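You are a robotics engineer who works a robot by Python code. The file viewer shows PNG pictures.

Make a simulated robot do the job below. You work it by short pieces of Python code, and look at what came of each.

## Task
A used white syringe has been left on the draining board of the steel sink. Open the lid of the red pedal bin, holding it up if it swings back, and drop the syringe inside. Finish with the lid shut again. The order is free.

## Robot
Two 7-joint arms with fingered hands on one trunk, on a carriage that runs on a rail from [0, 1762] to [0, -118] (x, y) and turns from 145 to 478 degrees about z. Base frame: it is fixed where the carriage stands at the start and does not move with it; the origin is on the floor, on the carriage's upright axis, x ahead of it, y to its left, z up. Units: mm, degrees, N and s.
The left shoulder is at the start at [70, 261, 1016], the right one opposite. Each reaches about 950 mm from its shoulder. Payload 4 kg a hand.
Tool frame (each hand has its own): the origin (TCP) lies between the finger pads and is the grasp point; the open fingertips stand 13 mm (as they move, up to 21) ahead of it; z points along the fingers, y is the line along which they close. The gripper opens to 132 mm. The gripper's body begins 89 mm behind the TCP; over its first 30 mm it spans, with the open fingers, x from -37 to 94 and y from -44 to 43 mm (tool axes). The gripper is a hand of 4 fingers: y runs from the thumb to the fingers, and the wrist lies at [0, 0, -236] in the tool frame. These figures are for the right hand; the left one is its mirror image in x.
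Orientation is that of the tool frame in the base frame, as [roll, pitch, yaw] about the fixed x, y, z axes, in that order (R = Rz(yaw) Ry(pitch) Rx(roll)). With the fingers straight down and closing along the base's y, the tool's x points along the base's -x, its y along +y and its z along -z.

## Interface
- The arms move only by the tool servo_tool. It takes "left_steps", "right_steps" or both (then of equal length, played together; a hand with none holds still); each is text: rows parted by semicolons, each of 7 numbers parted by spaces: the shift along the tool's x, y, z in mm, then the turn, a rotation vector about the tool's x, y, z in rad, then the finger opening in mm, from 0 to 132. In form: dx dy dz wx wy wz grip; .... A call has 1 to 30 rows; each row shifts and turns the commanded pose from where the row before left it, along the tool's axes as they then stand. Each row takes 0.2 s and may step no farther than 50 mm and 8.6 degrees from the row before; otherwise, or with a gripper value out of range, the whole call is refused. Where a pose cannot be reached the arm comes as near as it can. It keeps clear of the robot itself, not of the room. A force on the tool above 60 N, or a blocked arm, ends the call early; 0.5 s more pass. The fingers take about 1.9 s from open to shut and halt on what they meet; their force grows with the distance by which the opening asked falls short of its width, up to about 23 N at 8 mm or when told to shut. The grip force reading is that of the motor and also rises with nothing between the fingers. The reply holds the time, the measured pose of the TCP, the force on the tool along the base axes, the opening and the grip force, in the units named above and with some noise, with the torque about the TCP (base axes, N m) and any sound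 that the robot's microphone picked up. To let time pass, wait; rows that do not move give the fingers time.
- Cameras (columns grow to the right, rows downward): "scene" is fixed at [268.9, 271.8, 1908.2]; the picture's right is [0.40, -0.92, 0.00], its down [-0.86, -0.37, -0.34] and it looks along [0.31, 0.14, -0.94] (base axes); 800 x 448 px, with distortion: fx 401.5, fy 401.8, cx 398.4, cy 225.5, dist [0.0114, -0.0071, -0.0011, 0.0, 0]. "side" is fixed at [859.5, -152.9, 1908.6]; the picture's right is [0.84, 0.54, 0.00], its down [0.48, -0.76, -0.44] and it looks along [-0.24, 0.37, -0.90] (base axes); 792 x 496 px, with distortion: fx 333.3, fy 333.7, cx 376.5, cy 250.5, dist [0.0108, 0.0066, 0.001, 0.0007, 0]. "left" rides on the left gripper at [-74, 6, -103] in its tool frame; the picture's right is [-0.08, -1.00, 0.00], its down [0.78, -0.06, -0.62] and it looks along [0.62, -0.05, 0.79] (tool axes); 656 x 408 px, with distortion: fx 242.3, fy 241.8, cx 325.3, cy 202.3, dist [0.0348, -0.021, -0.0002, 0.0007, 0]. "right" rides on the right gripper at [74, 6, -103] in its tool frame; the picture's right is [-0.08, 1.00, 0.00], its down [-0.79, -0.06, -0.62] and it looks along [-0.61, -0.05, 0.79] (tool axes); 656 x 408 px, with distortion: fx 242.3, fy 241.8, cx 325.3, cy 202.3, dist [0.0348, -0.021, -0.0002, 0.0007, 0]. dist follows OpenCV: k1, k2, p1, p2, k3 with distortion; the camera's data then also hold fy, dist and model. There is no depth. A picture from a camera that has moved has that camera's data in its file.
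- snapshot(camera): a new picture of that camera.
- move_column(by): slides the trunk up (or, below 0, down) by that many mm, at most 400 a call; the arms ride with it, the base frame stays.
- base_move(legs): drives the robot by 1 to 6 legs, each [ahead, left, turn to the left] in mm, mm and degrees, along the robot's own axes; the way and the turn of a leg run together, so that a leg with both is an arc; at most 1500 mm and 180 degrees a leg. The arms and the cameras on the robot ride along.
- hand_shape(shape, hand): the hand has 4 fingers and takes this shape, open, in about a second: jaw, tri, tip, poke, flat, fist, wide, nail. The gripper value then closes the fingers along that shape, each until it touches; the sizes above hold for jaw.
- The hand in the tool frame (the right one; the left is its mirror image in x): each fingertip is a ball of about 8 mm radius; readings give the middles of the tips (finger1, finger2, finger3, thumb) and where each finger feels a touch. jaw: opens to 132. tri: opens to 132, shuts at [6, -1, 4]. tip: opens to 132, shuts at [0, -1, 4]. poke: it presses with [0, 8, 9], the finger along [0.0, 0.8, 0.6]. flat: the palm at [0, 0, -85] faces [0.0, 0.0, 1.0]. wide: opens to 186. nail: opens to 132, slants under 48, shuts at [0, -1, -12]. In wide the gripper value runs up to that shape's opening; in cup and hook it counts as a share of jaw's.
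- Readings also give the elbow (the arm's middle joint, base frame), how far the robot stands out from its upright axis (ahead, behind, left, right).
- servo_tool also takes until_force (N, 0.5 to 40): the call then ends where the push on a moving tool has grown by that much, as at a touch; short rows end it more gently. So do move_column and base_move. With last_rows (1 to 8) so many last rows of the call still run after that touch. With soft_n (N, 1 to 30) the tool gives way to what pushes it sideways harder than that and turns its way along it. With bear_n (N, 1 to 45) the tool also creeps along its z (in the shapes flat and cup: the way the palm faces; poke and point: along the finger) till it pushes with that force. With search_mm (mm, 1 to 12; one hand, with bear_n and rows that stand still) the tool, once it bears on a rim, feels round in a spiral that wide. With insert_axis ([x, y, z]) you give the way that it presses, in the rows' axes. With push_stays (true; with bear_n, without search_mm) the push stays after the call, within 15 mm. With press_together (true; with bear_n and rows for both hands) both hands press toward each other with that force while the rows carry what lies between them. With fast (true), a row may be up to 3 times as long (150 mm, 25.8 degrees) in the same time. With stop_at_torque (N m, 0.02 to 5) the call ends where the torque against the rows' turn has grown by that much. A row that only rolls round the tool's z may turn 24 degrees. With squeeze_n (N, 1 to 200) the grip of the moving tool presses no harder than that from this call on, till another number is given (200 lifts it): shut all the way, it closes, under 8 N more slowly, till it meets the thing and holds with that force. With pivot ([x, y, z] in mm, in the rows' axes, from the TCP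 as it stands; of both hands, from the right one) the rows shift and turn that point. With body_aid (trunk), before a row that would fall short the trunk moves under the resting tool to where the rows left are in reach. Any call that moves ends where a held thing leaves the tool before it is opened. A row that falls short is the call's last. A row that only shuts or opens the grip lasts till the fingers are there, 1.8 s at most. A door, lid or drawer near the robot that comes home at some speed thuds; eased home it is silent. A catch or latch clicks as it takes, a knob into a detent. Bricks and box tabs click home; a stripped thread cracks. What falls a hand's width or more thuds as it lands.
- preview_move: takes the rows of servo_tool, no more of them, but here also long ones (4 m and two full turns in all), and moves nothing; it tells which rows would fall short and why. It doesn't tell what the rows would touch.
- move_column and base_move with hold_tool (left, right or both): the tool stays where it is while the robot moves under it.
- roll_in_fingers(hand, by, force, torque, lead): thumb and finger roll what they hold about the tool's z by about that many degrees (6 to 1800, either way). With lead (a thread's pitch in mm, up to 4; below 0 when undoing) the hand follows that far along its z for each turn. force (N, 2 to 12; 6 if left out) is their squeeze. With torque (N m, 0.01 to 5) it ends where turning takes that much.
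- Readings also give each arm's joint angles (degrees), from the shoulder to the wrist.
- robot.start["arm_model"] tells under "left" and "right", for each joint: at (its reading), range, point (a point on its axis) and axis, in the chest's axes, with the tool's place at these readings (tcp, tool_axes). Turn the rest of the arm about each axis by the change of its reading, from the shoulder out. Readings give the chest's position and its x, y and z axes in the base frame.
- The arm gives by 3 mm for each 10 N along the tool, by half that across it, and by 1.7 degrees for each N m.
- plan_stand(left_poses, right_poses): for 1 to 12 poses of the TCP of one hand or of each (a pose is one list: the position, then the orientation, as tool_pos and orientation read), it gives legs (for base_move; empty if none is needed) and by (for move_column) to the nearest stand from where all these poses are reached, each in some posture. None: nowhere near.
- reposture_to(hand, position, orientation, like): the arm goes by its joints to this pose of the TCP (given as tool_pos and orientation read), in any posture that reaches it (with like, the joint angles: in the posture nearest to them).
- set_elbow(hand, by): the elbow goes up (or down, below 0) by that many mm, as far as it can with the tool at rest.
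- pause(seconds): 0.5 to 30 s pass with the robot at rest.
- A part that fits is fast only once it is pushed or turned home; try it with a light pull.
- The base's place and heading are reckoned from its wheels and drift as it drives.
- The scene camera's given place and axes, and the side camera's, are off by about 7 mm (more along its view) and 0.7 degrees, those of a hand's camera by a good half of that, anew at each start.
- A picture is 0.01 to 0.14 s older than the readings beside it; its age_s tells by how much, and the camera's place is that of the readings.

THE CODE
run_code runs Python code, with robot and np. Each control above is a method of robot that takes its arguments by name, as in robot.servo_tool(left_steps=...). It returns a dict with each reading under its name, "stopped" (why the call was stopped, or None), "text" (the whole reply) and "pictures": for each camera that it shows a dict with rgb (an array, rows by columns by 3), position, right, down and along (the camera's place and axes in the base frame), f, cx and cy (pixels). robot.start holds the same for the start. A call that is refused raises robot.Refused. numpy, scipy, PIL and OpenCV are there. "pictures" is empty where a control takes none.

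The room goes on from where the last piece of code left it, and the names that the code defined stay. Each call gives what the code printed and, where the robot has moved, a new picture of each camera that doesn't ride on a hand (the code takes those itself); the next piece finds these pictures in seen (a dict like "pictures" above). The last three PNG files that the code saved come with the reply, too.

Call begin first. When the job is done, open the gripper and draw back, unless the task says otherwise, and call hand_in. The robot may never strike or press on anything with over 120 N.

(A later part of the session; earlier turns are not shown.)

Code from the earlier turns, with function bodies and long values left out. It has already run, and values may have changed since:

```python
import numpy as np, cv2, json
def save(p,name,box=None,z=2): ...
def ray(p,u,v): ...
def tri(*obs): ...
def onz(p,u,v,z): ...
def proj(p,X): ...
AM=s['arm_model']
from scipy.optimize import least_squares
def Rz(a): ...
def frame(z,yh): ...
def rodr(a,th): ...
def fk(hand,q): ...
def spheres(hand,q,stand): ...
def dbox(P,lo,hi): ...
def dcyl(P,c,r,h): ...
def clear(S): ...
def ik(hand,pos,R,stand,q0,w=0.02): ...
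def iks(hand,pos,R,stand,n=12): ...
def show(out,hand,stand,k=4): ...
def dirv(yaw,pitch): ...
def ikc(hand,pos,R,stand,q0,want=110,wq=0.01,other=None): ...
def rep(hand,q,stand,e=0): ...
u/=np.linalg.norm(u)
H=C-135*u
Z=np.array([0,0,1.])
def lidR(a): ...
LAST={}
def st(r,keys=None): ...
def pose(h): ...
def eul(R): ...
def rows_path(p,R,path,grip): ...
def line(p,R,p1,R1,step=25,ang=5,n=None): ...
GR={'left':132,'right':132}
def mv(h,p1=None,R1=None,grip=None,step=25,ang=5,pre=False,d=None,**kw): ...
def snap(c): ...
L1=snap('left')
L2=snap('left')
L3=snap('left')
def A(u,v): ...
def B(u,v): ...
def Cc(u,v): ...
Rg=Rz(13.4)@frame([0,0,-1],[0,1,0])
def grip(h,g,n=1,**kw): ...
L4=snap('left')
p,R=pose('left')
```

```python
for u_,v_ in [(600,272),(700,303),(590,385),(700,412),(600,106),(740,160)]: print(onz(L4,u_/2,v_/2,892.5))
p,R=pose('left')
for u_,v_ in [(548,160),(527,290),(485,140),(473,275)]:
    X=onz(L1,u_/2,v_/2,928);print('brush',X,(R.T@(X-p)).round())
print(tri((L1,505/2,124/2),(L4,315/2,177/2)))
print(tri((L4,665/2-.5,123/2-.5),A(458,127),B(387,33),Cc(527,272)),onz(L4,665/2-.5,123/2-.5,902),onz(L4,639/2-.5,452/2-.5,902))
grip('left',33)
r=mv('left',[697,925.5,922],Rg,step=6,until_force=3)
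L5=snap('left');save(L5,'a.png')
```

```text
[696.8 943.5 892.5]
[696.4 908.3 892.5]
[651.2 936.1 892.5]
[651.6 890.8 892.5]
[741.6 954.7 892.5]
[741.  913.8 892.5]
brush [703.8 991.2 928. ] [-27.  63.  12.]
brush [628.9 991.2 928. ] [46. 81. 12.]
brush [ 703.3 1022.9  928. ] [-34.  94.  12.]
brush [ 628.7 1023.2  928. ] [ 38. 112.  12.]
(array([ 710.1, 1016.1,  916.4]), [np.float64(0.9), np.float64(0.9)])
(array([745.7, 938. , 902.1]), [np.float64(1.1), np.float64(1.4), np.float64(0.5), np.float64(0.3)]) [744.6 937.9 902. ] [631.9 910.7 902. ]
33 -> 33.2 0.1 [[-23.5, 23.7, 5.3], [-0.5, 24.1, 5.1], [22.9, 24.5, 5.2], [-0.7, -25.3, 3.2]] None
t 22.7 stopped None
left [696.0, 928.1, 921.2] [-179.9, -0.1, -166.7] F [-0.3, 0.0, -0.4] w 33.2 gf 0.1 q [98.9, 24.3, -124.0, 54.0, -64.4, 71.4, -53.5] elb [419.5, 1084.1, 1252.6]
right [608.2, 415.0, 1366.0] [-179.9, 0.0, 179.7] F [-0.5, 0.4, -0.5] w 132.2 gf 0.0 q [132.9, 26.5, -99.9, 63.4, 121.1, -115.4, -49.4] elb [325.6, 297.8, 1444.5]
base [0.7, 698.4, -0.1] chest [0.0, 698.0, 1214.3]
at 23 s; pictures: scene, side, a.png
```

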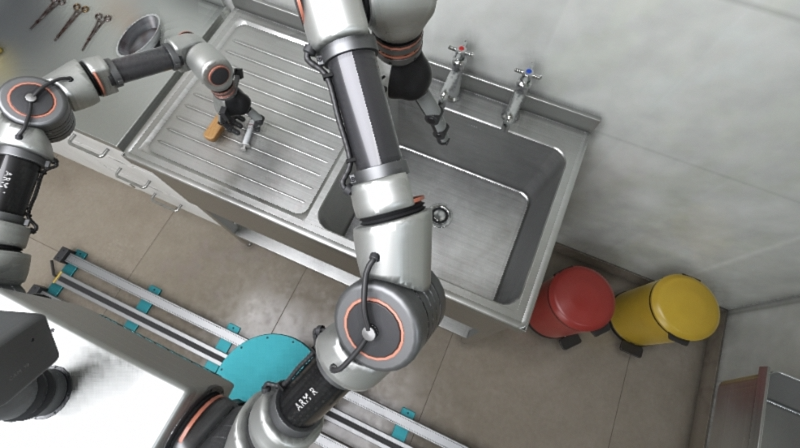

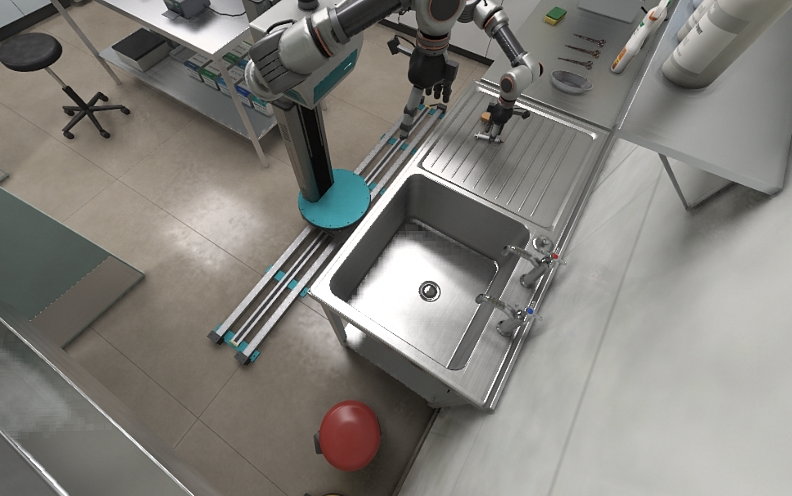

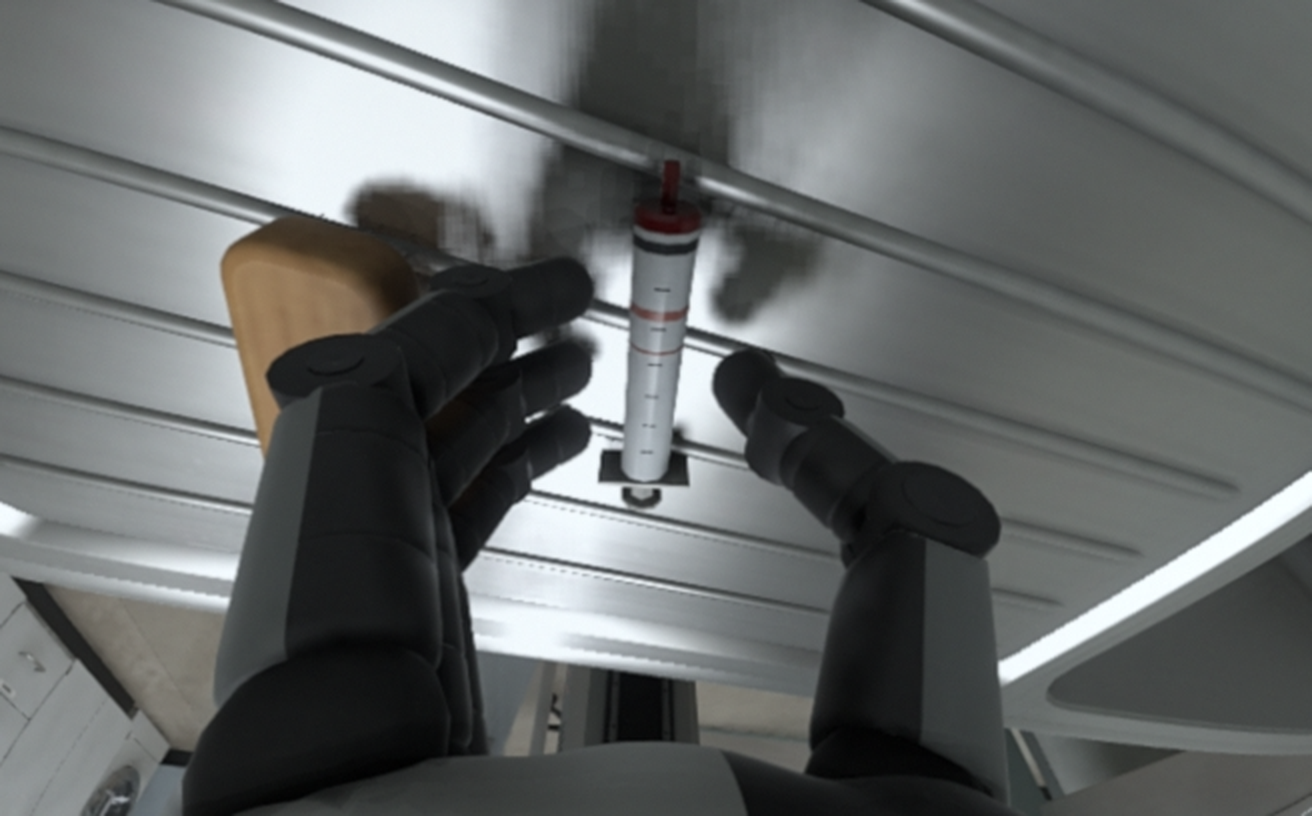

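```python
r=mv('left',[688,924.3,918],Rg,step=6)
r=mv('left',d=[0,0,-19],step=1.5,until_force=2.5)
print(r['text'])
L5=snap('left');save(L5,'a.png')
```

```text
t 23.4 stopped None
left [689.1, 922.7, 918.8] [-179.9, 0.0, -166.3] F [-0.6, -0.5, 0.2] w 33.2 gf 0.2 q [99.4, 25.0, -124.1, 56.9, -65.2, 70.5, -51.1] elb [420.6, 1091.7, 1250.0]
right [608.1, 415.1, 1366.1] [-179.9, 0.0, 179.7] F [-0.2, 0.6, 0.3] w 132.2 gf 0.1 q [132.9, 26.5, -99.9, 63.4, 121.1, -115.4, -49.4] elb [326.7, 295.7, 1447.8]
base [0.7, 698.4, -0.1] chest [-0.2, 698.0, 1214.4]
t 25.6 stopped stopped in row 9 (left hand): the force on the tool changed by as much as was asked; the commanded pose now lies on the row's line, as far along as the tool got
left [688.1, 923.8, 909.7] [-179.9, -0.1, -166.3] F [-0.1, 0.2, 0.8] w 33.2 gf 0.0 q [98.4, 24.8, -124.1, 56.4, -65.4, 69.8, -51.2] elb [417.4, 1089.1, 1251.0]
right [607.9, 414.9, 1366.1] [-179.9, 0.0, 179.7] F [0.2, 0.8, 0.9] w 132.2 gf 0.1 q [132.9, 26.5, -99.9, 63.4, 121.1, -115.4, -49.4] elb [326.7, 295.7, 1447.8]
base [0.7, 698.4, -0.1] chest [-0.3, 697.9, 1214.3]
time: 25.6
left_tool_pos: [688.1, 923.8, 909.7]
left_orientation: [-179.9, -0.1, -166.3]
left_ft_force: [-0.1, 0.2, 0.8]
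left_moment: [-0.04, -0.02, -0.01]
left_grip_width: 33.2
left_gripper_force: 0.0
left_shape: jaw
left_fingertips: [[-23.5, 23.7, 5.3], [-0.5, 24.1, 5.1], [22.9, 24.5, 5.2], [-0.4, -26.0, 4.1]]
left_joint angles: [98.4, 24.8, -124.1, 56.4, -65.4, 69.8, -51.2]
left_elbow: [417.4, 1089.1, 1251.0]
right_tool_pos: [607.9, 414.9, 1366.1]
right_orientation: [-179.9, 0.0, 179.7]
right_ft_force: [0.2, 0.8, 0.9]
right_moment: [-0.01, -0.02, -0.01]
right_grip_width: 132.2
right_gripper_force: 0.1
right_shape: jaw
right_fingertips: [[23.3, 73.9, 4.9], [-0.1, 74.3, 5.2], [-23.4, 74.6, 5.1], [-0.4, -75.1, 3.8]]
right_joint angles: [132.9, 26.5, -99.9, 63.4, 121.1, -115.4, -49.4]
right_elbow: [326.7, 295.7, 1447.8]
left joints allow a turn about the tool's z of: [120.0, -230.0]
trunk travel left (down, up): [-692.0, 248.0]
robot x, y, heading: [0.7, 698.4, -0.1]
stands out: [786.0, 218.0, 1275.0, 1026.0]
chest position: [-0.3, 697.9, 1214.3]
chest axes: [[1.0, -0.0046, 0.0001], [0.0046, 1.0, 0.0], [-0.0001, 0.0, 1.0]]
stopped in row 9 (left hand): the force on the tool changed by as much as was asked; the commanded pose now lies on the row's line, as far along as the tool got
at 26 s; pictures: scene, side, a.png
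```

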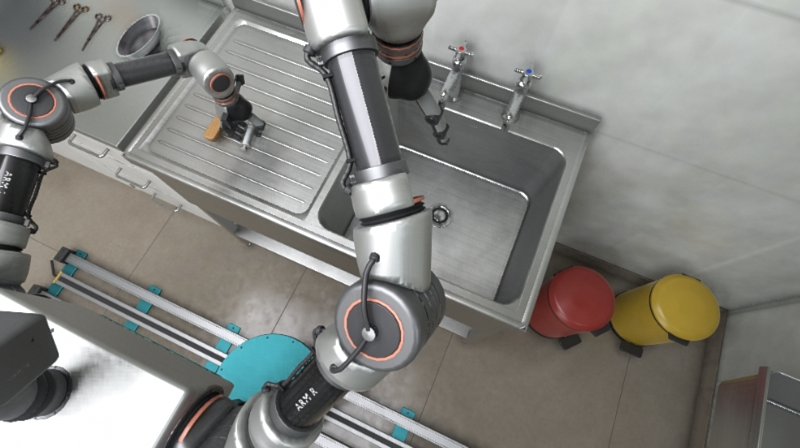

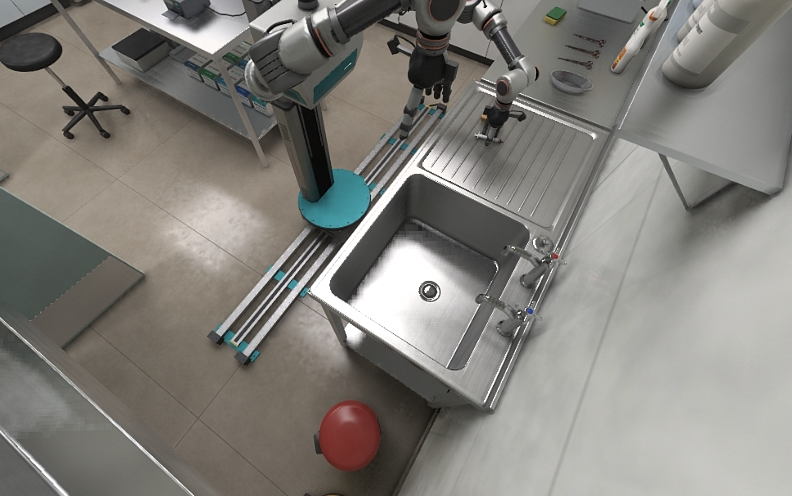

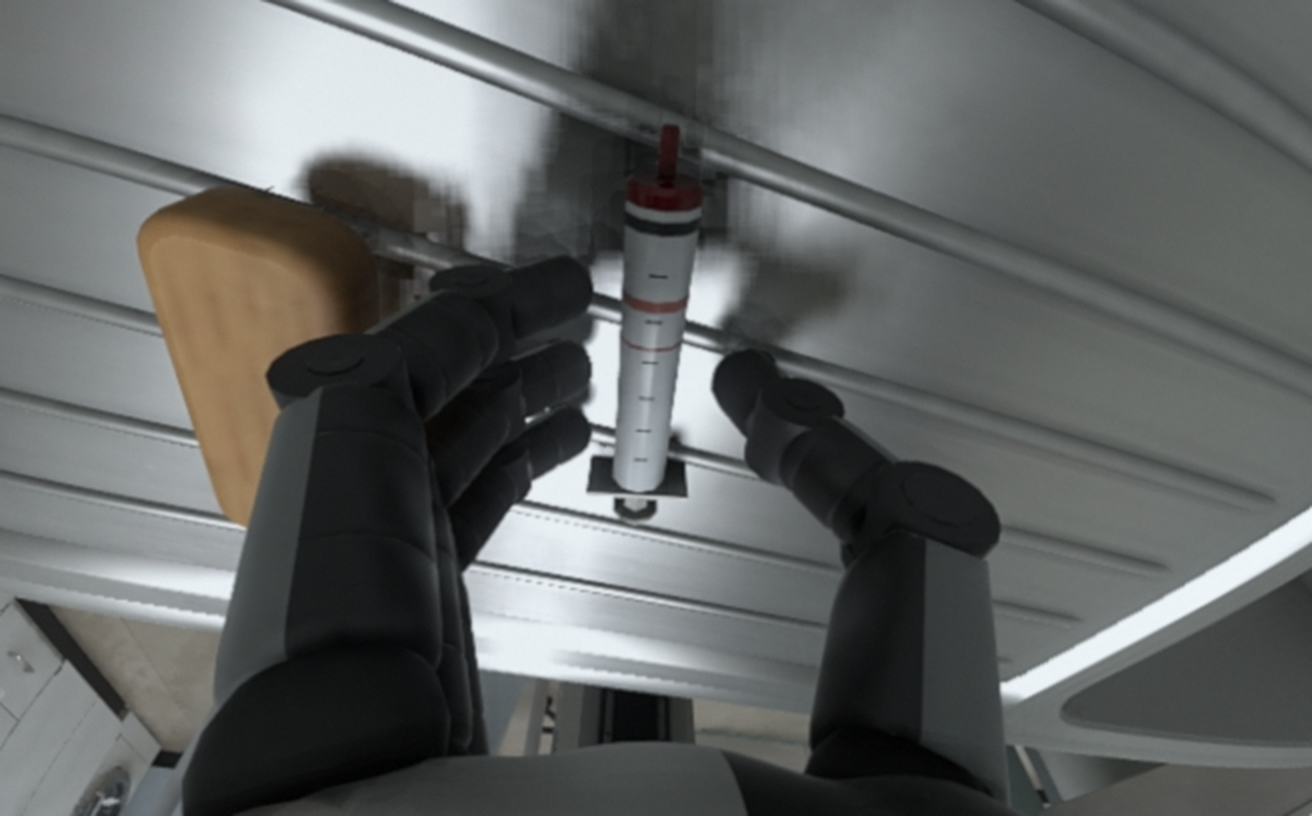

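```python
def brief(r,h):
    LAST.update({k:v for k,v in r.items() if k!='pictures'})
    ex={k:v for k,v in r.items() if ('touch' in k or 'sound' in k or 'mean' in k or 'feel' in k)}
    print(r[h+'_tool_pos'],'F',r[h+'_ft_force'],'M',r[h+'_moment'],'w',r[h+'_grip_width'],r['stopped'],ex)
r=robot.pause(seconds=0.6);brief(r,'left')
for i in range(4):
    r=robot.servo_tool(left_steps='0 0 1 0 0 0 33;'+';'.join(['0 0 0 0 0 0 33']*4));brief(r,'left')
    if r['left_ft_force'][2]>2.5:break
print(r['text'])
```

```text
[688.1, 923.7, 909.7] F [-0.5, -0.2, 0.8] M [0.0, 0.05, 0.02] w 33.2 None {'left_mean force': [0.09, -0.08, 0.53], 'left_touch': [None, None, None, [-0.2, -28.8, 14.9]], 'right_mean force': [0.26, -0.11, -0.23]}
[688.6, 923.2, 909.9] F [0.5, 0.7, 1.1] M [-0.08, -0.01, 0.02] w 33.5 None {'left_mean force': [0.31, 0.53, 2.02], 'left_touch': [None, None, None, [-0.1, -29.0, 13.4]], 'right_mean force': [0.24, 0.2, 0.28]}
[688.5, 922.9, 910.3] F [0.4, 0.5, 4.8] M [-0.03, 0.01, 0.0] w 31.8 None {'left_mean force': [0.55, 0.31, 4.66], 'left_touch': [[-22.8, 23.9, 15.3], None, [23.0, 23.9, 15.1], [0.3, -28.9, 15.4]], 'right_mean force': [-0.13, -0.05, 0.16]}
time: 28.5
left_tool_pos: [688.5, 922.9, 910.3]
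left_orientation: [-179.9, 0.0, -166.3]
left_ft_force: [0.4, 0.5, 4.8]
left_mean force: [0.55, 0.31, 4.66]
left_moment: [-0.03, 0.01, 0.0]
left_grip_width: 31.8
left_gripper_force: 0.2
left_shape: jaw
left_fingertips: [[-23.5, 23.7, 5.3], [-0.5, 24.1, 5.1], [22.9, 24.5, 5.2], [0.5, -26.0, 3.8]]
left_touch: [[-22.8, 23.9, 15.3], -, [23.0, 23.9, 15.1], [0.3, -28.9, 15.4]]
left_joint angles: [98.3, 24.7, -124.1, 56.2, -65.4, 69.8, -51.3]
left_elbow: [419.9, 1088.4, 1248.0]
right_tool_pos: [607.6, 415.1, 1366.6]
right_orientation: [-179.9, 0.0, 179.7]
right_ft_force: [-0.1, -0.1, -0.8]
right_mean force: [-0.13, -0.05, 0.16]
right_moment: [-0.03, -0.01, 0.04]
right_grip_width: 132.2
right_gripper_force: 0.1
right_shape: jaw
right_fingertips: [[23.3, 73.9, 4.9], [-0.1, 74.3, 5.2], [-23.4, 74.6, 5.1], [-0.4, -75.1, 3.8]]
right_joint angles: [132.9, 26.6, -99.9, 63.4, 121.1, -115.4, -49.4]
right_elbow: [324.6, 294.6, 1446.1]
left joints allow a turn about the tool's z of: [120.0, -230.0]
trunk travel left (down, up): [-692.0, 248.0]
robot x, y, heading: [0.7, 698.4, -0.1]
stands out: [786.0, 218.0, 1275.0, 1026.0]
chest position: [-0.7, 697.8, 1214.4]
chest axes: [[1.0, -0.0046, 0.0005], [0.0046, 1.0, 0.0002], [-0.0005, -0.0002, 1.0]]
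at 29 s; pictures: scene, side
```

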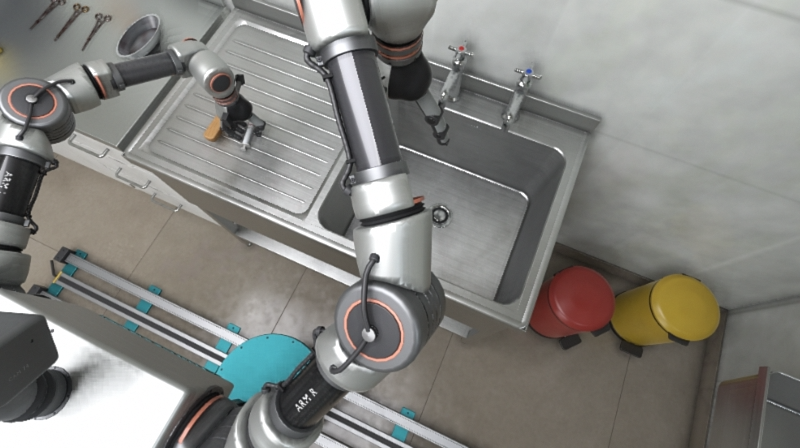

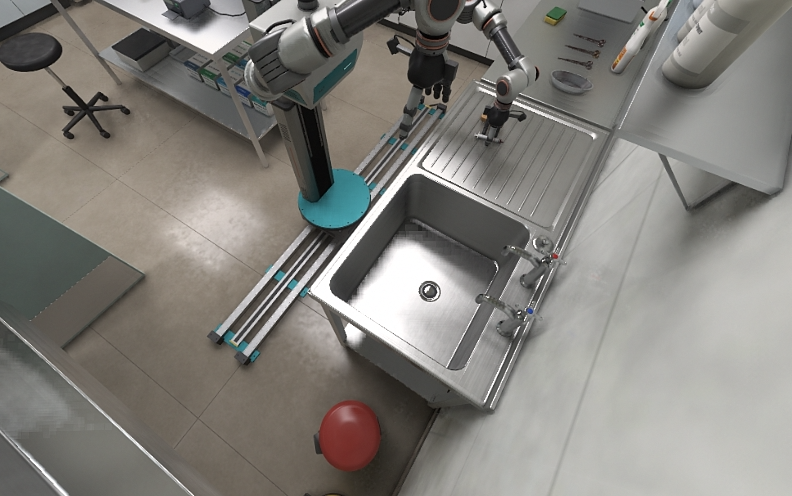

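```python
r=robot.servo_tool(left_steps='0 0 -2 0 0 0 33;0 0 0 0 0 0 33');brief(r,'left')
r=robot.servo_tool(left_steps='0 0 0 0 0 0 0;0 0 0 0 0 0 0;0 0 0 0 0 0 0',squeeze_n=7);brief(r,'left');GR['left']=0
print(r['left_gripper_force'],r['left_fingertips'])
L5=snap('left');save(L5,'a.png')
```

```text
[688.4, 922.9, 910.3] F [0.9, 1.2, 2.8] M [-0.04, 0.0, 0.0] w 32.5 None {'left_touch': [None, None, None, [-1.0, -28.9, 14.9]]}
[689.0, 923.6, 910.7] F [0.1, 0.1, 4.5] M [-0.04, -0.03, 0.01] w 9.6 None {'left_mean force': [0.28, -0.65, 2.81], 'left_touch': [[-21.8, 7.0, 7.2], [-0.6, 7.0, 6.7], [23.2, 6.6, 7.4], [0.1, -14.8, 11.3]], 'right_mean force': [0.11, -0.16, 0.08]}
5.0 [[-23.5, 13.5, 6.1], [-0.2, 14.4, 6.8], [23.8, 14.4, 5.7], [-0.1, -16.9, 5.1]]
at 30 s; pictures: scene, side, a.png
```

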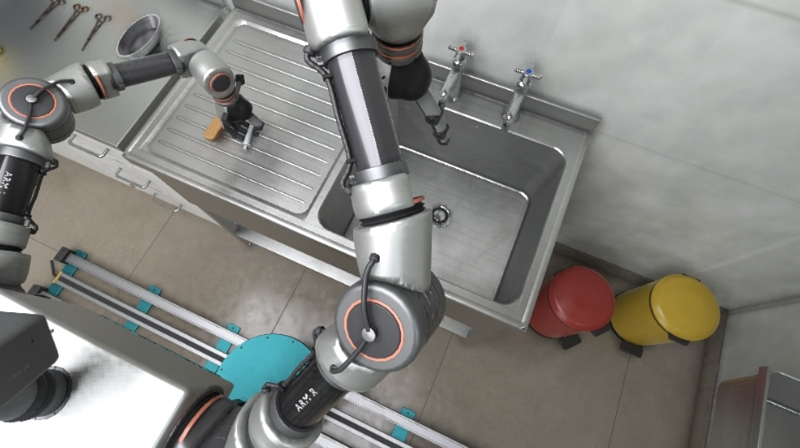

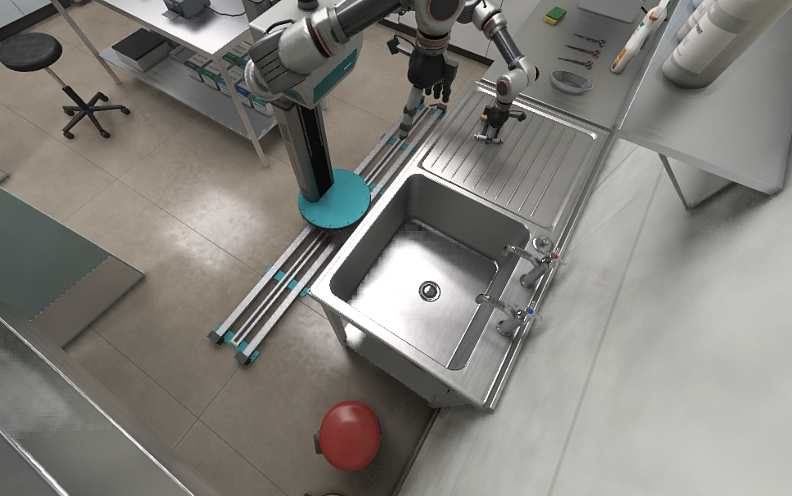

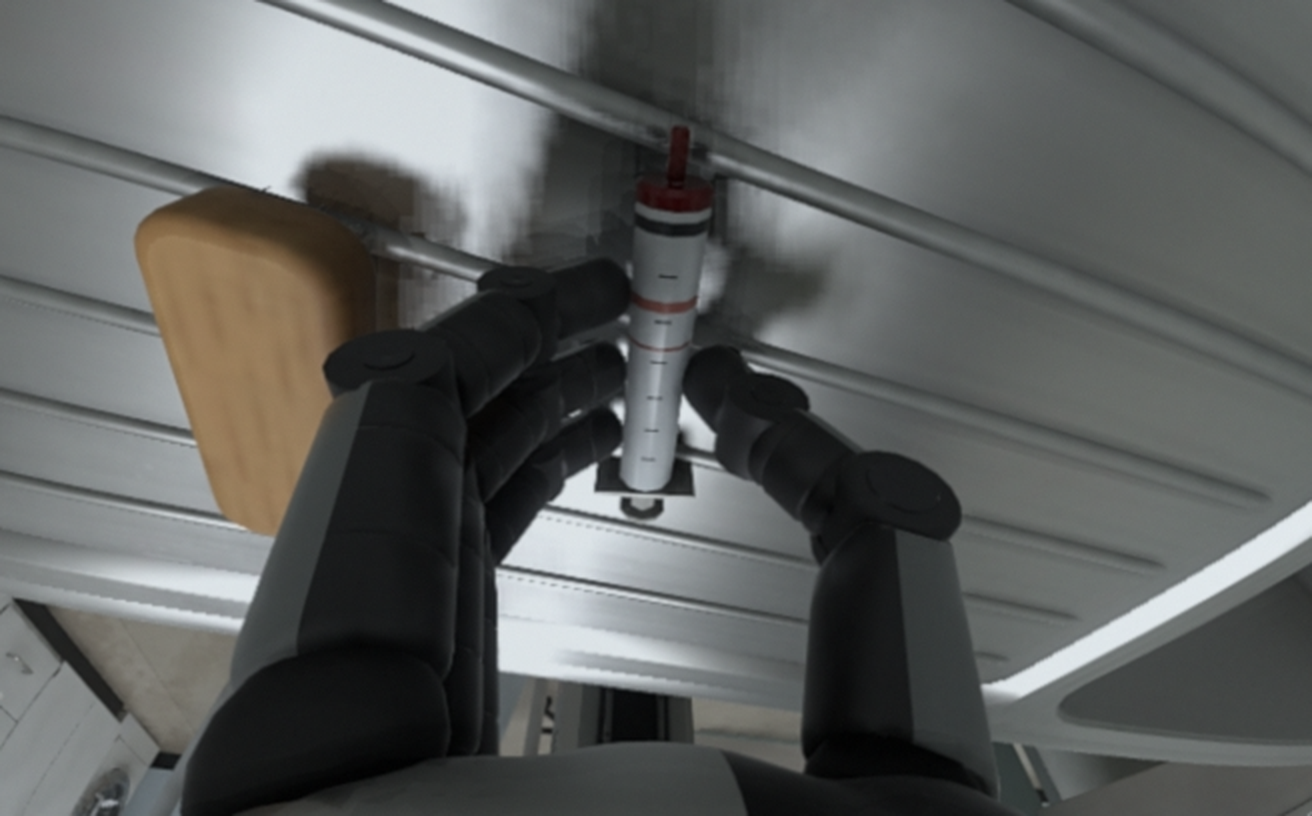

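```python
r=mv('left',d=[0,0,20],step=4);brief(r,'left')
r=robot.pause(seconds=2);brief(r,'left');print(r['left_gripper_force'],r['left_fingertips'])
L6=snap('left');save(L6,'a.png')
```

```text
t 31.6 stopped None
left [687.8, 923.6, 929.3] [-180.0, -0.1, -166.2] F [0.5, -0.4, -0.1] w 12.3 gf 7.6 q [100.1, 25.2, -123.6, 57.1, -65.3, 71.5, -51.0] elb [416.2, 1092.3, 1258.9]
right [608.1, 415.3, 1366.4] [-179.9, 0.0, 179.7] F [0.4, 0.5, 0.9] w 132.2 gf 0.1 q [132.9, 26.5, -99.9, 63.3, 121.1, -115.4, -49.4] elb [328.4, 294.5, 1445.4]
base [0.7, 698.4, -0.1] chest [-0.2, 698.0, 1214.3]
[687.8, 923.6, 929.3] F [0.5, -0.4, -0.1] M [0.02, 0.0, -0.01] w 12.3 None {'left_touch': [[-23.4, 7.1, 7.4], [0.6, 8.3, 6.2], [23.2, 8.6, 7.3], [0.0, -9.0, 5.7]]}
[687.9, 923.6, 929.2] F [-0.2, -0.1, -0.5] M [0.01, -0.03, -0.01] w 11.9 None {'left_mean force': [-0.03, -0.12, -0.07], 'left_touch': [[-23.6, 7.6, 6.9], [0.0, 6.7, 6.2], [22.9, 7.0, 5.6], [0.5, -9.8, 5.7]], 'right_mean force': [0.23, 0.02, -0.03]}
7.2 [[-23.1, 13.8, 4.8], [-0.3, 12.1, 5.6], [23.6, 13.3, 5.3], [-0.1, -17.1, 4.0]]
at 34 s; pictures: scene, side, a.png
```

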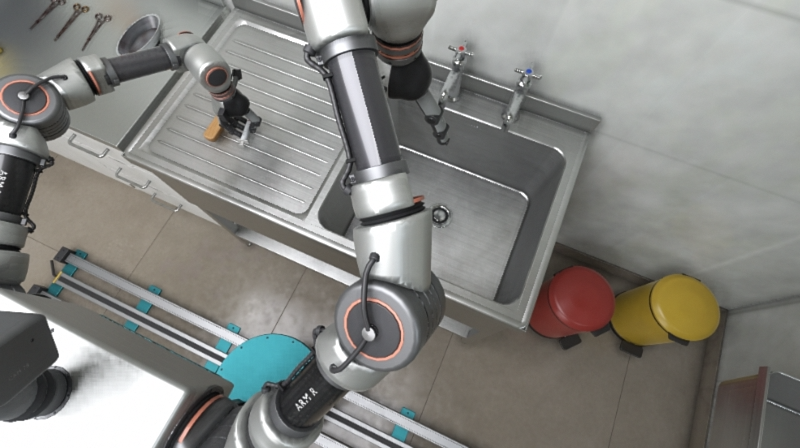

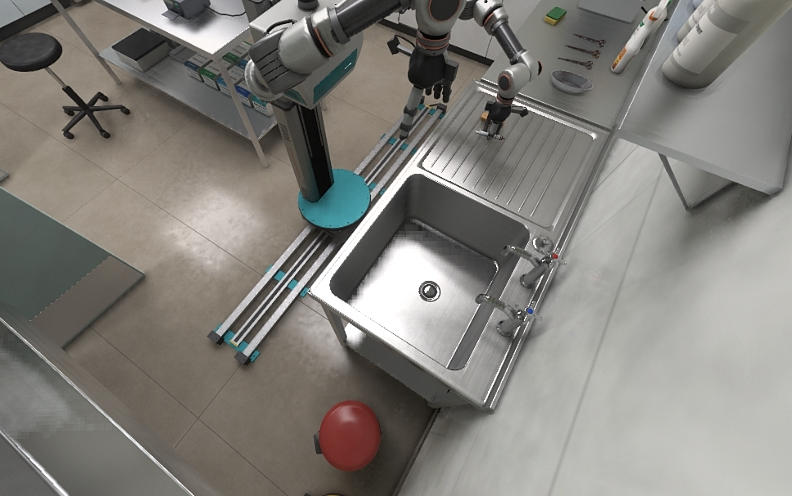

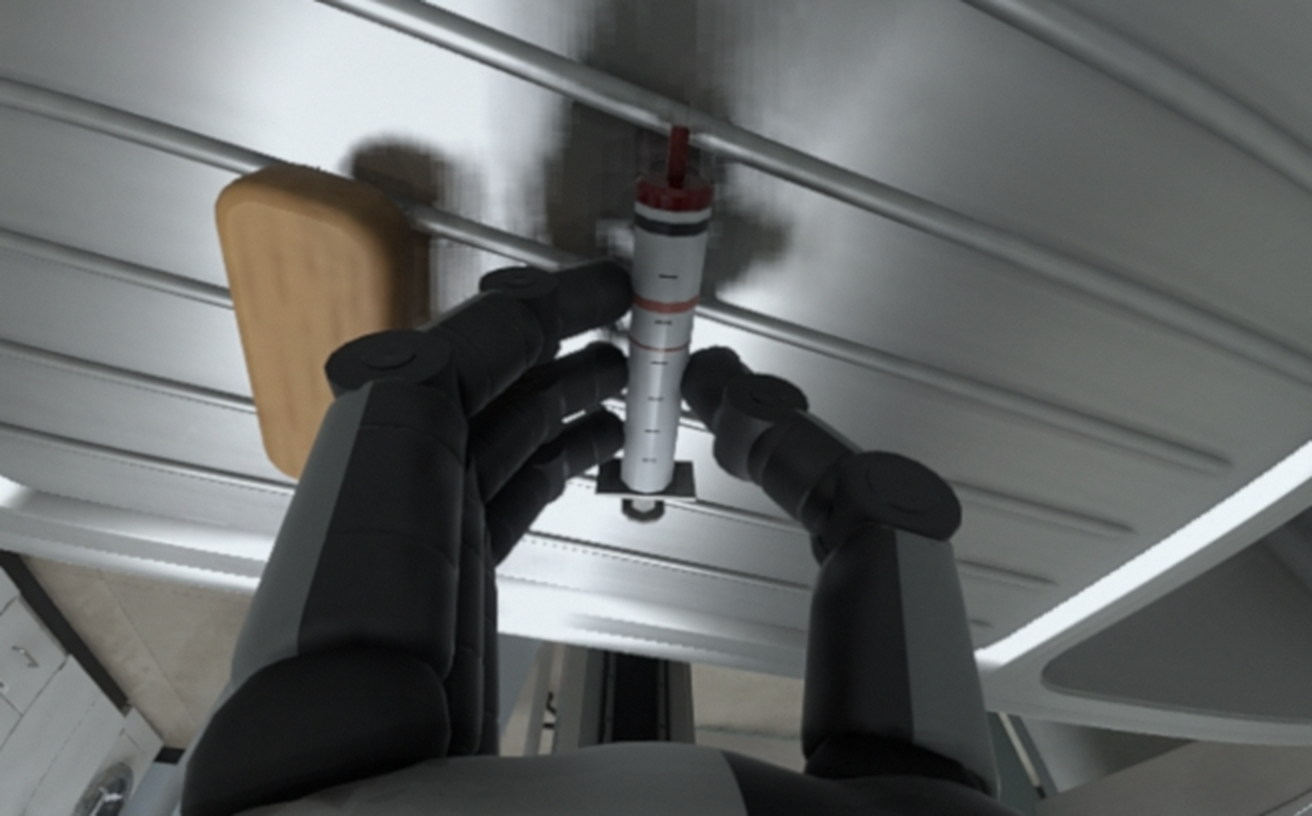

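```python
r=mv('left',[660,925,1100],step=15);brief(r,'left')
stand=(-110,-22,680)
def Rl(yaw,pit): 
    z=dirv(yaw,pit);return frame(z,np.cross(Z,z))
for P,yw,pit in [([590,-160,540],-25,10),([560,-150,560],-25,10),([560,-170,600],-30,0),([765,-295,430],-38,20)]:
    q,e=ikc('left',P,Rl(yw,pit),stand,np.array([20,-10,-4,110,1,-50,83.]));rep('left',q,stand,e)
q=np.array([26,0,-6,77,25,-36,-20.])
for P,yw,pit in [([640,-410,470],10,20),([640,-400,360],15,10)]+[(H+lidR(a)@u*280,15,p_) for a,p_ in[(0,5),(20,10),(40,20),(60,30),(70,35)]]:
    q,e=ikc('right',P,frame(dirv(yw,pit),Z),stand,q);rep('right',q,stand,e)
```

```text
t 36.6 stopped None
left [662.0, 925.2, 1100.8] [-180.0, -0.1, -166.2] F [-0.5, -0.7, -0.1] w 11.9 gf 7.0 q [115.5, 28.4, -120.5, 62.9, -62.1, 85.6, -48.7] elb [384.5, 1111.0, 1345.8]
right [608.6, 414.4, 1366.8] [-179.9, 0.0, 179.7] F [0.0, 0.4, 0.1] w 132.2 gf 0.1 q [132.9, 26.7, -100.0, 63.7, 121.1, -115.2, -49.3] elb [326.9, 293.3, 1447.4]
base [0.7, 698.4, -0.1] chest [0.7, 697.3, 1215.7]
[662.0, 925.2, 1100.8] F [-0.5, -0.7, -0.1] M [-0.04, 0.02, 0.0] w 11.9 None {'left_touch': [[-22.7, 7.0, 6.9], [-0.3, 6.8, 7.1], [22.5, 6.7, 5.2], [-0.3, -9.9, 5.8]]}
   left [  6.  -3. -28. 138. -27. -68. 105.] e 0.2 mg 6 {'sink': 73, 'trough': 393, 'red': 251} elb [210.  49. 313.] wr [379. -62. 581.]
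   left [ 10.   9. -38. 142. -32. -77. 120.] e 6.8 mg 2 {'sink': 85, 'trough': 401, 'red': 283} elb [261. 106. 319.] wr [349. -59. 597.]
   left [ 17.  22. -45. 142. -32. -70. 134.] e 1.5 mg 2 {'sink': 82, 'trough': 411, 'red': 293} elb [324. 167. 348.] wr [355. -53. 599.]
   left [ 26. -12. -11.  94.  -2. -52.  86.] e 0.0 mg 11 {'sink': 100, 'trough': 297, 'red': 52} elb [307. -41. 368.] wr [ 590. -158.  511.]
   right [ 25.  -3. -24. 109.  12. -62.  -2.] e 0.2 mg 20 {'sink': 354, 'trough': 55, 'red': 174} elb [ 147. -414.  354.] wr [ 421. -448.  551.]
   right [ 16.   3. -27.  98.  25. -31. -14.] e 0.2 mg 26 {'sink': 355, 'trough': 54, 'red': 130} elb [  83. -433.  329.] wr [ 415. -460.  401.]
   right [ 21.  -1. -30.  84.  29. -20. -18.] e 0.1 mg 22 {'sink': 328, 'trough': 92, 'red': 74} elb [ 125. -418.  344.] wr [ 465. -433.  371.]
   right [ 28.  -3. -30.  93.  17. -38.  -4.] e 0.1 mg 20 {'sink': 316, 'trough': 82, 'red': 101} elb [ 163. -418.  364.] wr [ 480. -421.  487.]
   right [ 41. -12. -28.  88.  12. -59.   0.] e 0.0 mg 11 {'sink': 281, 'trough': 104, 'red': 162} elb [ 241. -388.  425.] wr [ 525. -385.  611.]
   right [ 62. -16. -36.  69.  18. -66.  11.] e 0.0 mg 7 {'sink': 227, 'trough': 102, 'red': 234} elb [ 311. -388.  534.] wr [ 596. -328.  711.]
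   right [ 77. -16. -50.  52.  33. -61.  19.] e 0.0 mg 7 {'sink': 195, 'trough': 101, 'red': 265} elb [ 336. -389.  620.] wr [ 638. -295.  749.]
at 37 s; pictures: scene, side
```

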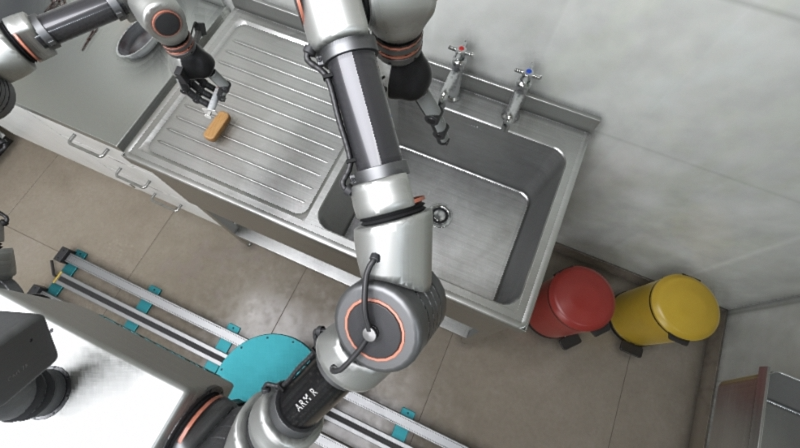

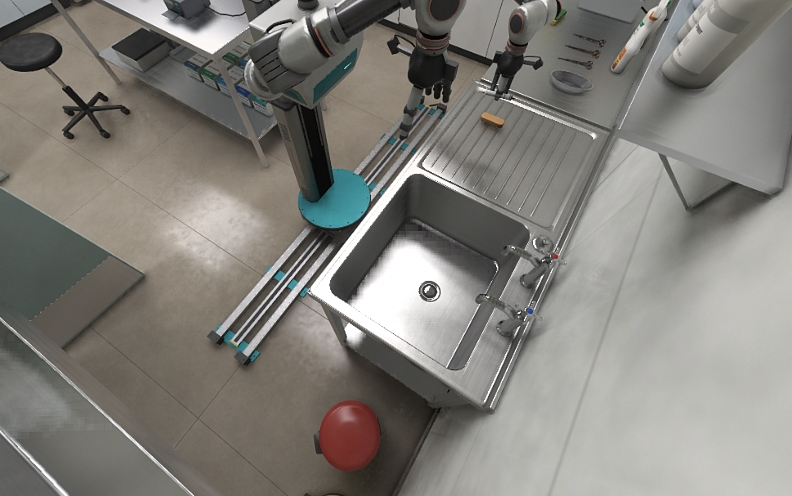

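```python
qL,e=ikc('left',[575,-160,400],Rl(-32,25),stand,np.array([10,-5,-20,125,-15,-50,95.]));rep('left',qL,stand,e)
qR,e=ikc('right',[660,-380,480],frame(dirv(15,20),Z),stand,np.array([25,-3,-24,109,12,-62,-2.]));rep('right',qR,stand,e)
now=(698,0,1365)
def world(h,q,stand):
    t,R,_,_=fk(h,q);return Rz(stand[1])@t+[0,stand[0],stand[2]],Rz(stand[1])@R
for h,q1 in(('left',qL),('right',qR)):
    q0=np.array(LAST[h+'_joint angles'])
    for t in np.linspace(0,1,9):
        q=q0+(q1-q0)*t;S=spheres(h,q,now);p,R=world(h,q,now)
        print(h,p.round(),R[:,2].round(2),'elb',S[6,:3].round(),{k:round(v) for k,v in clear(S).items() if k in('sink','taps','wall')})
```

```text
left [ -3.   7. -27. 133. -15. -65. 108.] e 0.2 mg 11 {'sink': 52, 'trough': 416, 'red': 201} elb [181. 130. 307.] wr [393. -47. 500.]
   right [ 28.  -3. -27. 105.  17. -62.  -3.] e 0.2 mg 20 {'sink': 334, 'trough': 66, 'red': 167} elb [ 167. -423.  367.] wr [ 445. -437.  561.]
left [ 660.  928. 1250.] [-0. -0. -1.] elb [ 384. 1113. 1497.] {'sink': 422, 'taps': 520, 'wall': 359}
left [ 625.  753. 1173.] [-0.04 -0.39 -0.92] elb [ 415. 1094. 1420.] {'sink': 321, 'taps': 396, 'wall': 386}
left [ 559.  608. 1169.] [-0.12 -0.75 -0.65] elb [ 424. 1076. 1335.] {'sink': 260, 'taps': 356, 'wall': 436}
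left [ 513.  522. 1223.] [-0.09 -0.96 -0.26] elb [ 412. 1059. 1250.] {'sink': 249, 'taps': 392, 'wall': 500}
left [ 513.  508. 1292.] [ 0.11 -0.99  0.12] elb [ 378. 1043. 1170.] {'sink': 209, 'taps': 425, 'wall': 563}
left [ 553.  557. 1324.] [ 0.43 -0.85  0.31] elb [ 324. 1028. 1099.] {'sink': 175, 'taps': 439, 'wall': 571}
left [ 598.  650. 1292.] [ 0.75 -0.61  0.24] elb [ 253. 1014. 1044.] {'sink': 192, 'taps': 453, 'wall': 567}
left [ 607.  760. 1201.] [ 0.93 -0.36 -0.04] elb [ 170. 1001. 1007.] {'sink': 227, 'taps': 493, 'wall': 581}
left [ 552.  867. 1085.] [ 0.89 -0.16 -0.42] elb [ 78. 988. 992.] {'sink': 191, 'taps': 556, 'wall': 598}
right [ 609.  418. 1516.] [ 0. -0. -1.] elb [ 328.  297. 1597.] {'sink': 555, 'taps': 572, 'wall': 444}
right [ 664.  484. 1432.] [ 0.07 -0.04 -1.  ] elb [ 378.  320. 1541.] {'sink': 542, 'taps': 476, 'wall': 406}
right [ 697.  560. 1353.] [ 0.15  0.02 -0.99] elb [ 415.  343. 1474.] {'sink': 498, 'taps': 400, 'wall': 390}
right [ 710.  639. 1287.] [ 0.23  0.15 -0.96] elb [ 436.  366. 1398.] {'sink': 420, 'taps': 356, 'wall': 387}
right [ 709.  710. 1241.] [ 0.3   0.33 -0.9 ] elb [ 438.  388. 1319.] {'sink': 341, 'taps': 342, 'wall': 397}
right [ 704.  761. 1217.] [ 0.37  0.51 -0.78] elb [ 421.  410. 1240.] {'sink': 266, 'taps': 340, 'wall': 411}
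right [ 704.  780. 1205.] [ 0.46  0.63 -0.62] elb [ 387.  430. 1167.] {'sink': 203, 'taps': 334, 'wall': 423}
right [ 710.  758. 1193.] [ 0.6   0.66 -0.46] elb [ 336.  451. 1103.] {'sink': 170, 'taps': 316, 'wall': 435}
right [ 713.  695. 1165.] [ 0.75  0.57 -0.34] elb [ 272.  471. 1052.] {'sink': 181, 'taps': 295, 'wall': 452}
at 37 s; pictures: none, as the robot has not moved
```

```python
qL,e=ikc('left',[575,-180,400],Rl(-30,25),stand,np.array([5,-5,-20,125,-15,-50,95.]));rep('left',qL,stand,e)
qR,e=ikc('right',[660,-390,480],frame(dirv(12,20),Z),stand,np.array([25,-3,-24,109,12,-62,-2.]));rep('right',qR,stand,e)
def wps(h,q0,q1,n=4):
    p0=fk(h,q0)[0];p1=fk(h,q1)[0];out=[];rg=np.array(AM[h]['range'])
    for i in range(1,n):
        t=i/n;qm=q0+(q1-q0)*t;pm=p0+(p1-p0)*t
        r=least_squares(lambda q:np.r_[0.3*(fk(h,q)[0]-pm),(q-qm)],np.clip(qm,rg[:,0]+9,rg[:,1]-9),bounds=(rg[:,0]+8,rg[:,1]-8))
        out.append(r.x)
    return out+[q1]
WP={}
for h,q1 in(('left',qL),('right',qR)):
    WP[h]=wps(h,np.array(LAST[h+'_joint angles']),q1)
    for q in WP[h]:
        S=spheres(h,q,now);p,R=world(h,q,now)
        print(h,q.round(),p.round(),R[:,2].round(2),'elb',S[6,:3].round(),{k:round(v) for k,v in clear(S).items() if k in('sink','taps','wall')})
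r=st(robot.move_column(by=150))
```

```text
left [ -3.  -3. -26. 130. -20. -65. 103.] e 0.1 mg 14 {'sink': 73, 'trough': 385, 'red': 193} elb [156.  73. 308.] wr [389. -73. 500.]
   right [ 28.  -3. -27. 105.  13. -61.   0.] e 0.2 mg 20 {'sink': 338, 'trough': 67, 'red': 166} elb [ 165. -422.  366.] wr [ 443. -436.  561.]
left [ 92.  47. -98.  77. -52.  57. -11.] [ 661.  875. 1195.] [ 0.16 -0.65 -0.74] elb [ 345. 1212. 1368.] {'sink': 301, 'taps': 520, 'wall': 412}
left [ 50.  53. -70.  96. -41.  14.  27.] [ 658.  835. 1156.] [ 0.55 -0.8  -0.23] elb [ 269. 1237. 1215.] {'sink': 181, 'taps': 509, 'wall': 481}
left [  8.  22. -37. 116. -33. -35.  65.] [ 626.  833. 1129.] [ 0.96 -0.27 -0.05] elb [ 145. 1078. 1019.] {'sink': 154, 'taps': 482, 'wall': 566}
left [ -3.  -3. -26. 130. -20. -65. 103.] [ 559.  848. 1085.] [ 0.9  -0.13 -0.42] elb [ 76. 926. 993.] {'sink': 190, 'taps': 538, 'wall': 591}
right [ 113.   27.  -80.   78.   99. -107.  -37.] [ 668.  496. 1424.] [ 0.18  0.01 -0.98] elb [ 386.  297. 1508.] {'sink': 527, 'taps': 473, 'wall': 422}
right [  88.   24.  -59.   92.   72. -100.  -25.] [ 706.  573. 1331.] [ 0.38  0.18 -0.91] elb [ 422.  311. 1366.] {'sink': 390, 'taps': 384, 'wall': 411}
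right [ 55.  16. -40. 104.  40. -82. -12.] [ 726.  642. 1245.] [ 0.62  0.48 -0.62] elb [ 382.  355. 1176.] {'sink': 214, 'taps': 310, 'wall': 421}
right [ 28.  -3. -27. 105.  13. -61.   0.] [ 717.  686. 1165.] [ 0.78  0.52 -0.34] elb [ 270.  471. 1051.] {'sink': 182, 'taps': 293, 'wall': 452}
t 39.0 stopped None
left [661.1, 924.4, 1248.4] [179.9, -0.1, -166.2] F [-0.2, 0.9, 1.2] w 11.9 gf 7.1 q [116.0, 28.2, -121.4, 63.0, -61.4, 85.3, -48.8] elb [384.6, 1107.1, 1497.9]
right [607.8, 414.0, 1514.7] [-179.9, -0.1, 179.7] F [-0.6, -0.1, 0.2] w 132.2 gf 0.0 q [132.8, 26.5, -99.7, 63.3, 121.0, -115.5, -49.4] elb [328.3, 294.1, 1595.9]
base [0.7, 698.4, -0.1] chest [0.4, 697.5, 1363.6]
at 39 s; pictures: scene, side
```

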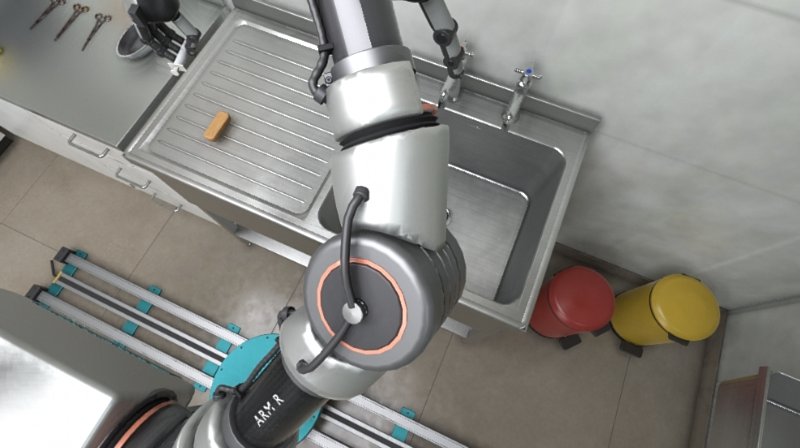

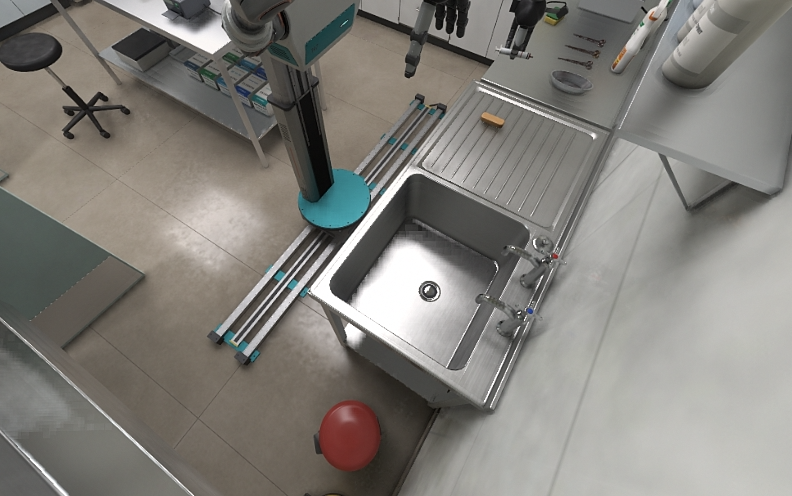

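```python
def chest():
    return np.array(LAST['chest position']),np.array(LAST['chest axes']).T
def goq(h,q):
    o,B=chest();t,R,_,_=fk(h,q)
    U,_,V=np.linalg.svd(B@R)
    r=robot.reposture_to(hand=h,position=[float(x) for x in B@t+o],orientation=eul(U@V),like=[float(x) for x in q])
    brief(r,h);print('   q',r[h+'_joint angles'],'elb',r[h+'_elbow'],'t',r['time']);return r
for q in WP['left']:
    r=goq('left',q)
    if r['stopped'] or r['left_grip_width']<8:break
save(snap('left'),'a.png',None,1.5)
```

```text
[662.1, 870.2, 1192.5] F [0.9, -0.3, -0.1] M [0.03, 0.0, -0.01] w 12.0 None {'left_touch': [[-22.9, 7.0, 7.6], [0.7, 6.1, 7.2], [23.3, 6.9, 7.0], [-0.2, -8.8, 5.7]]}
   q [91.8, 47.2, -97.8, 77.1, -52.1, 57.8, -10.7] elb [348.2, 1209.1, 1363.7] t 40.6
[658.8, 832.8, 1150.5] F [-0.6, -0.8, 0.6] M [-0.01, 0.03, -0.03] w 11.9 None {'left_touch': [[-22.5, 6.6, 7.4], [0.0, 7.4, 7.5], [22.4, 7.2, 7.1], [-0.6, -9.9, 4.8]]}
   q [51.5, 53.0, -71.1, 96.5, -38.8, 13.9, 25.8] elb [273.7, 1235.1, 1214.1] t 42.5
[625.4, 830.2, 1123.0] F [-0.6, -0.5, -0.7] M [-0.01, 0.02, -0.03] w 11.8 None {'left_touch': [[-22.8, 7.0, 7.2], [0.3, 7.3, 6.4], [22.8, 7.2, 7.6], [0.0, -8.6, 5.5]]}
   q [61.5, 46.5, -105.1, 113.8, -43.5, -62.6, 125.9] elb [312.5, 1208.0, 1219.5] t 44.8
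[559.8, 847.0, 1079.7] F [-0.2, -0.3, -0.4] M [0.0, 0.0, 0.01] w 11.8 None {'left_touch': [[-22.7, 7.5, 6.5], [-0.2, 7.3, 7.2], [23.4, 7.6, 6.9], [0.4, -8.6, 6.4]]}
   q [22.9, 37.8, -63.1, 129.9, -20.7, -73.7, 157.5] elb [205.4, 1165.5, 1075.4] t 46.6
at 47 s; pictures: scene, side, a.png
```

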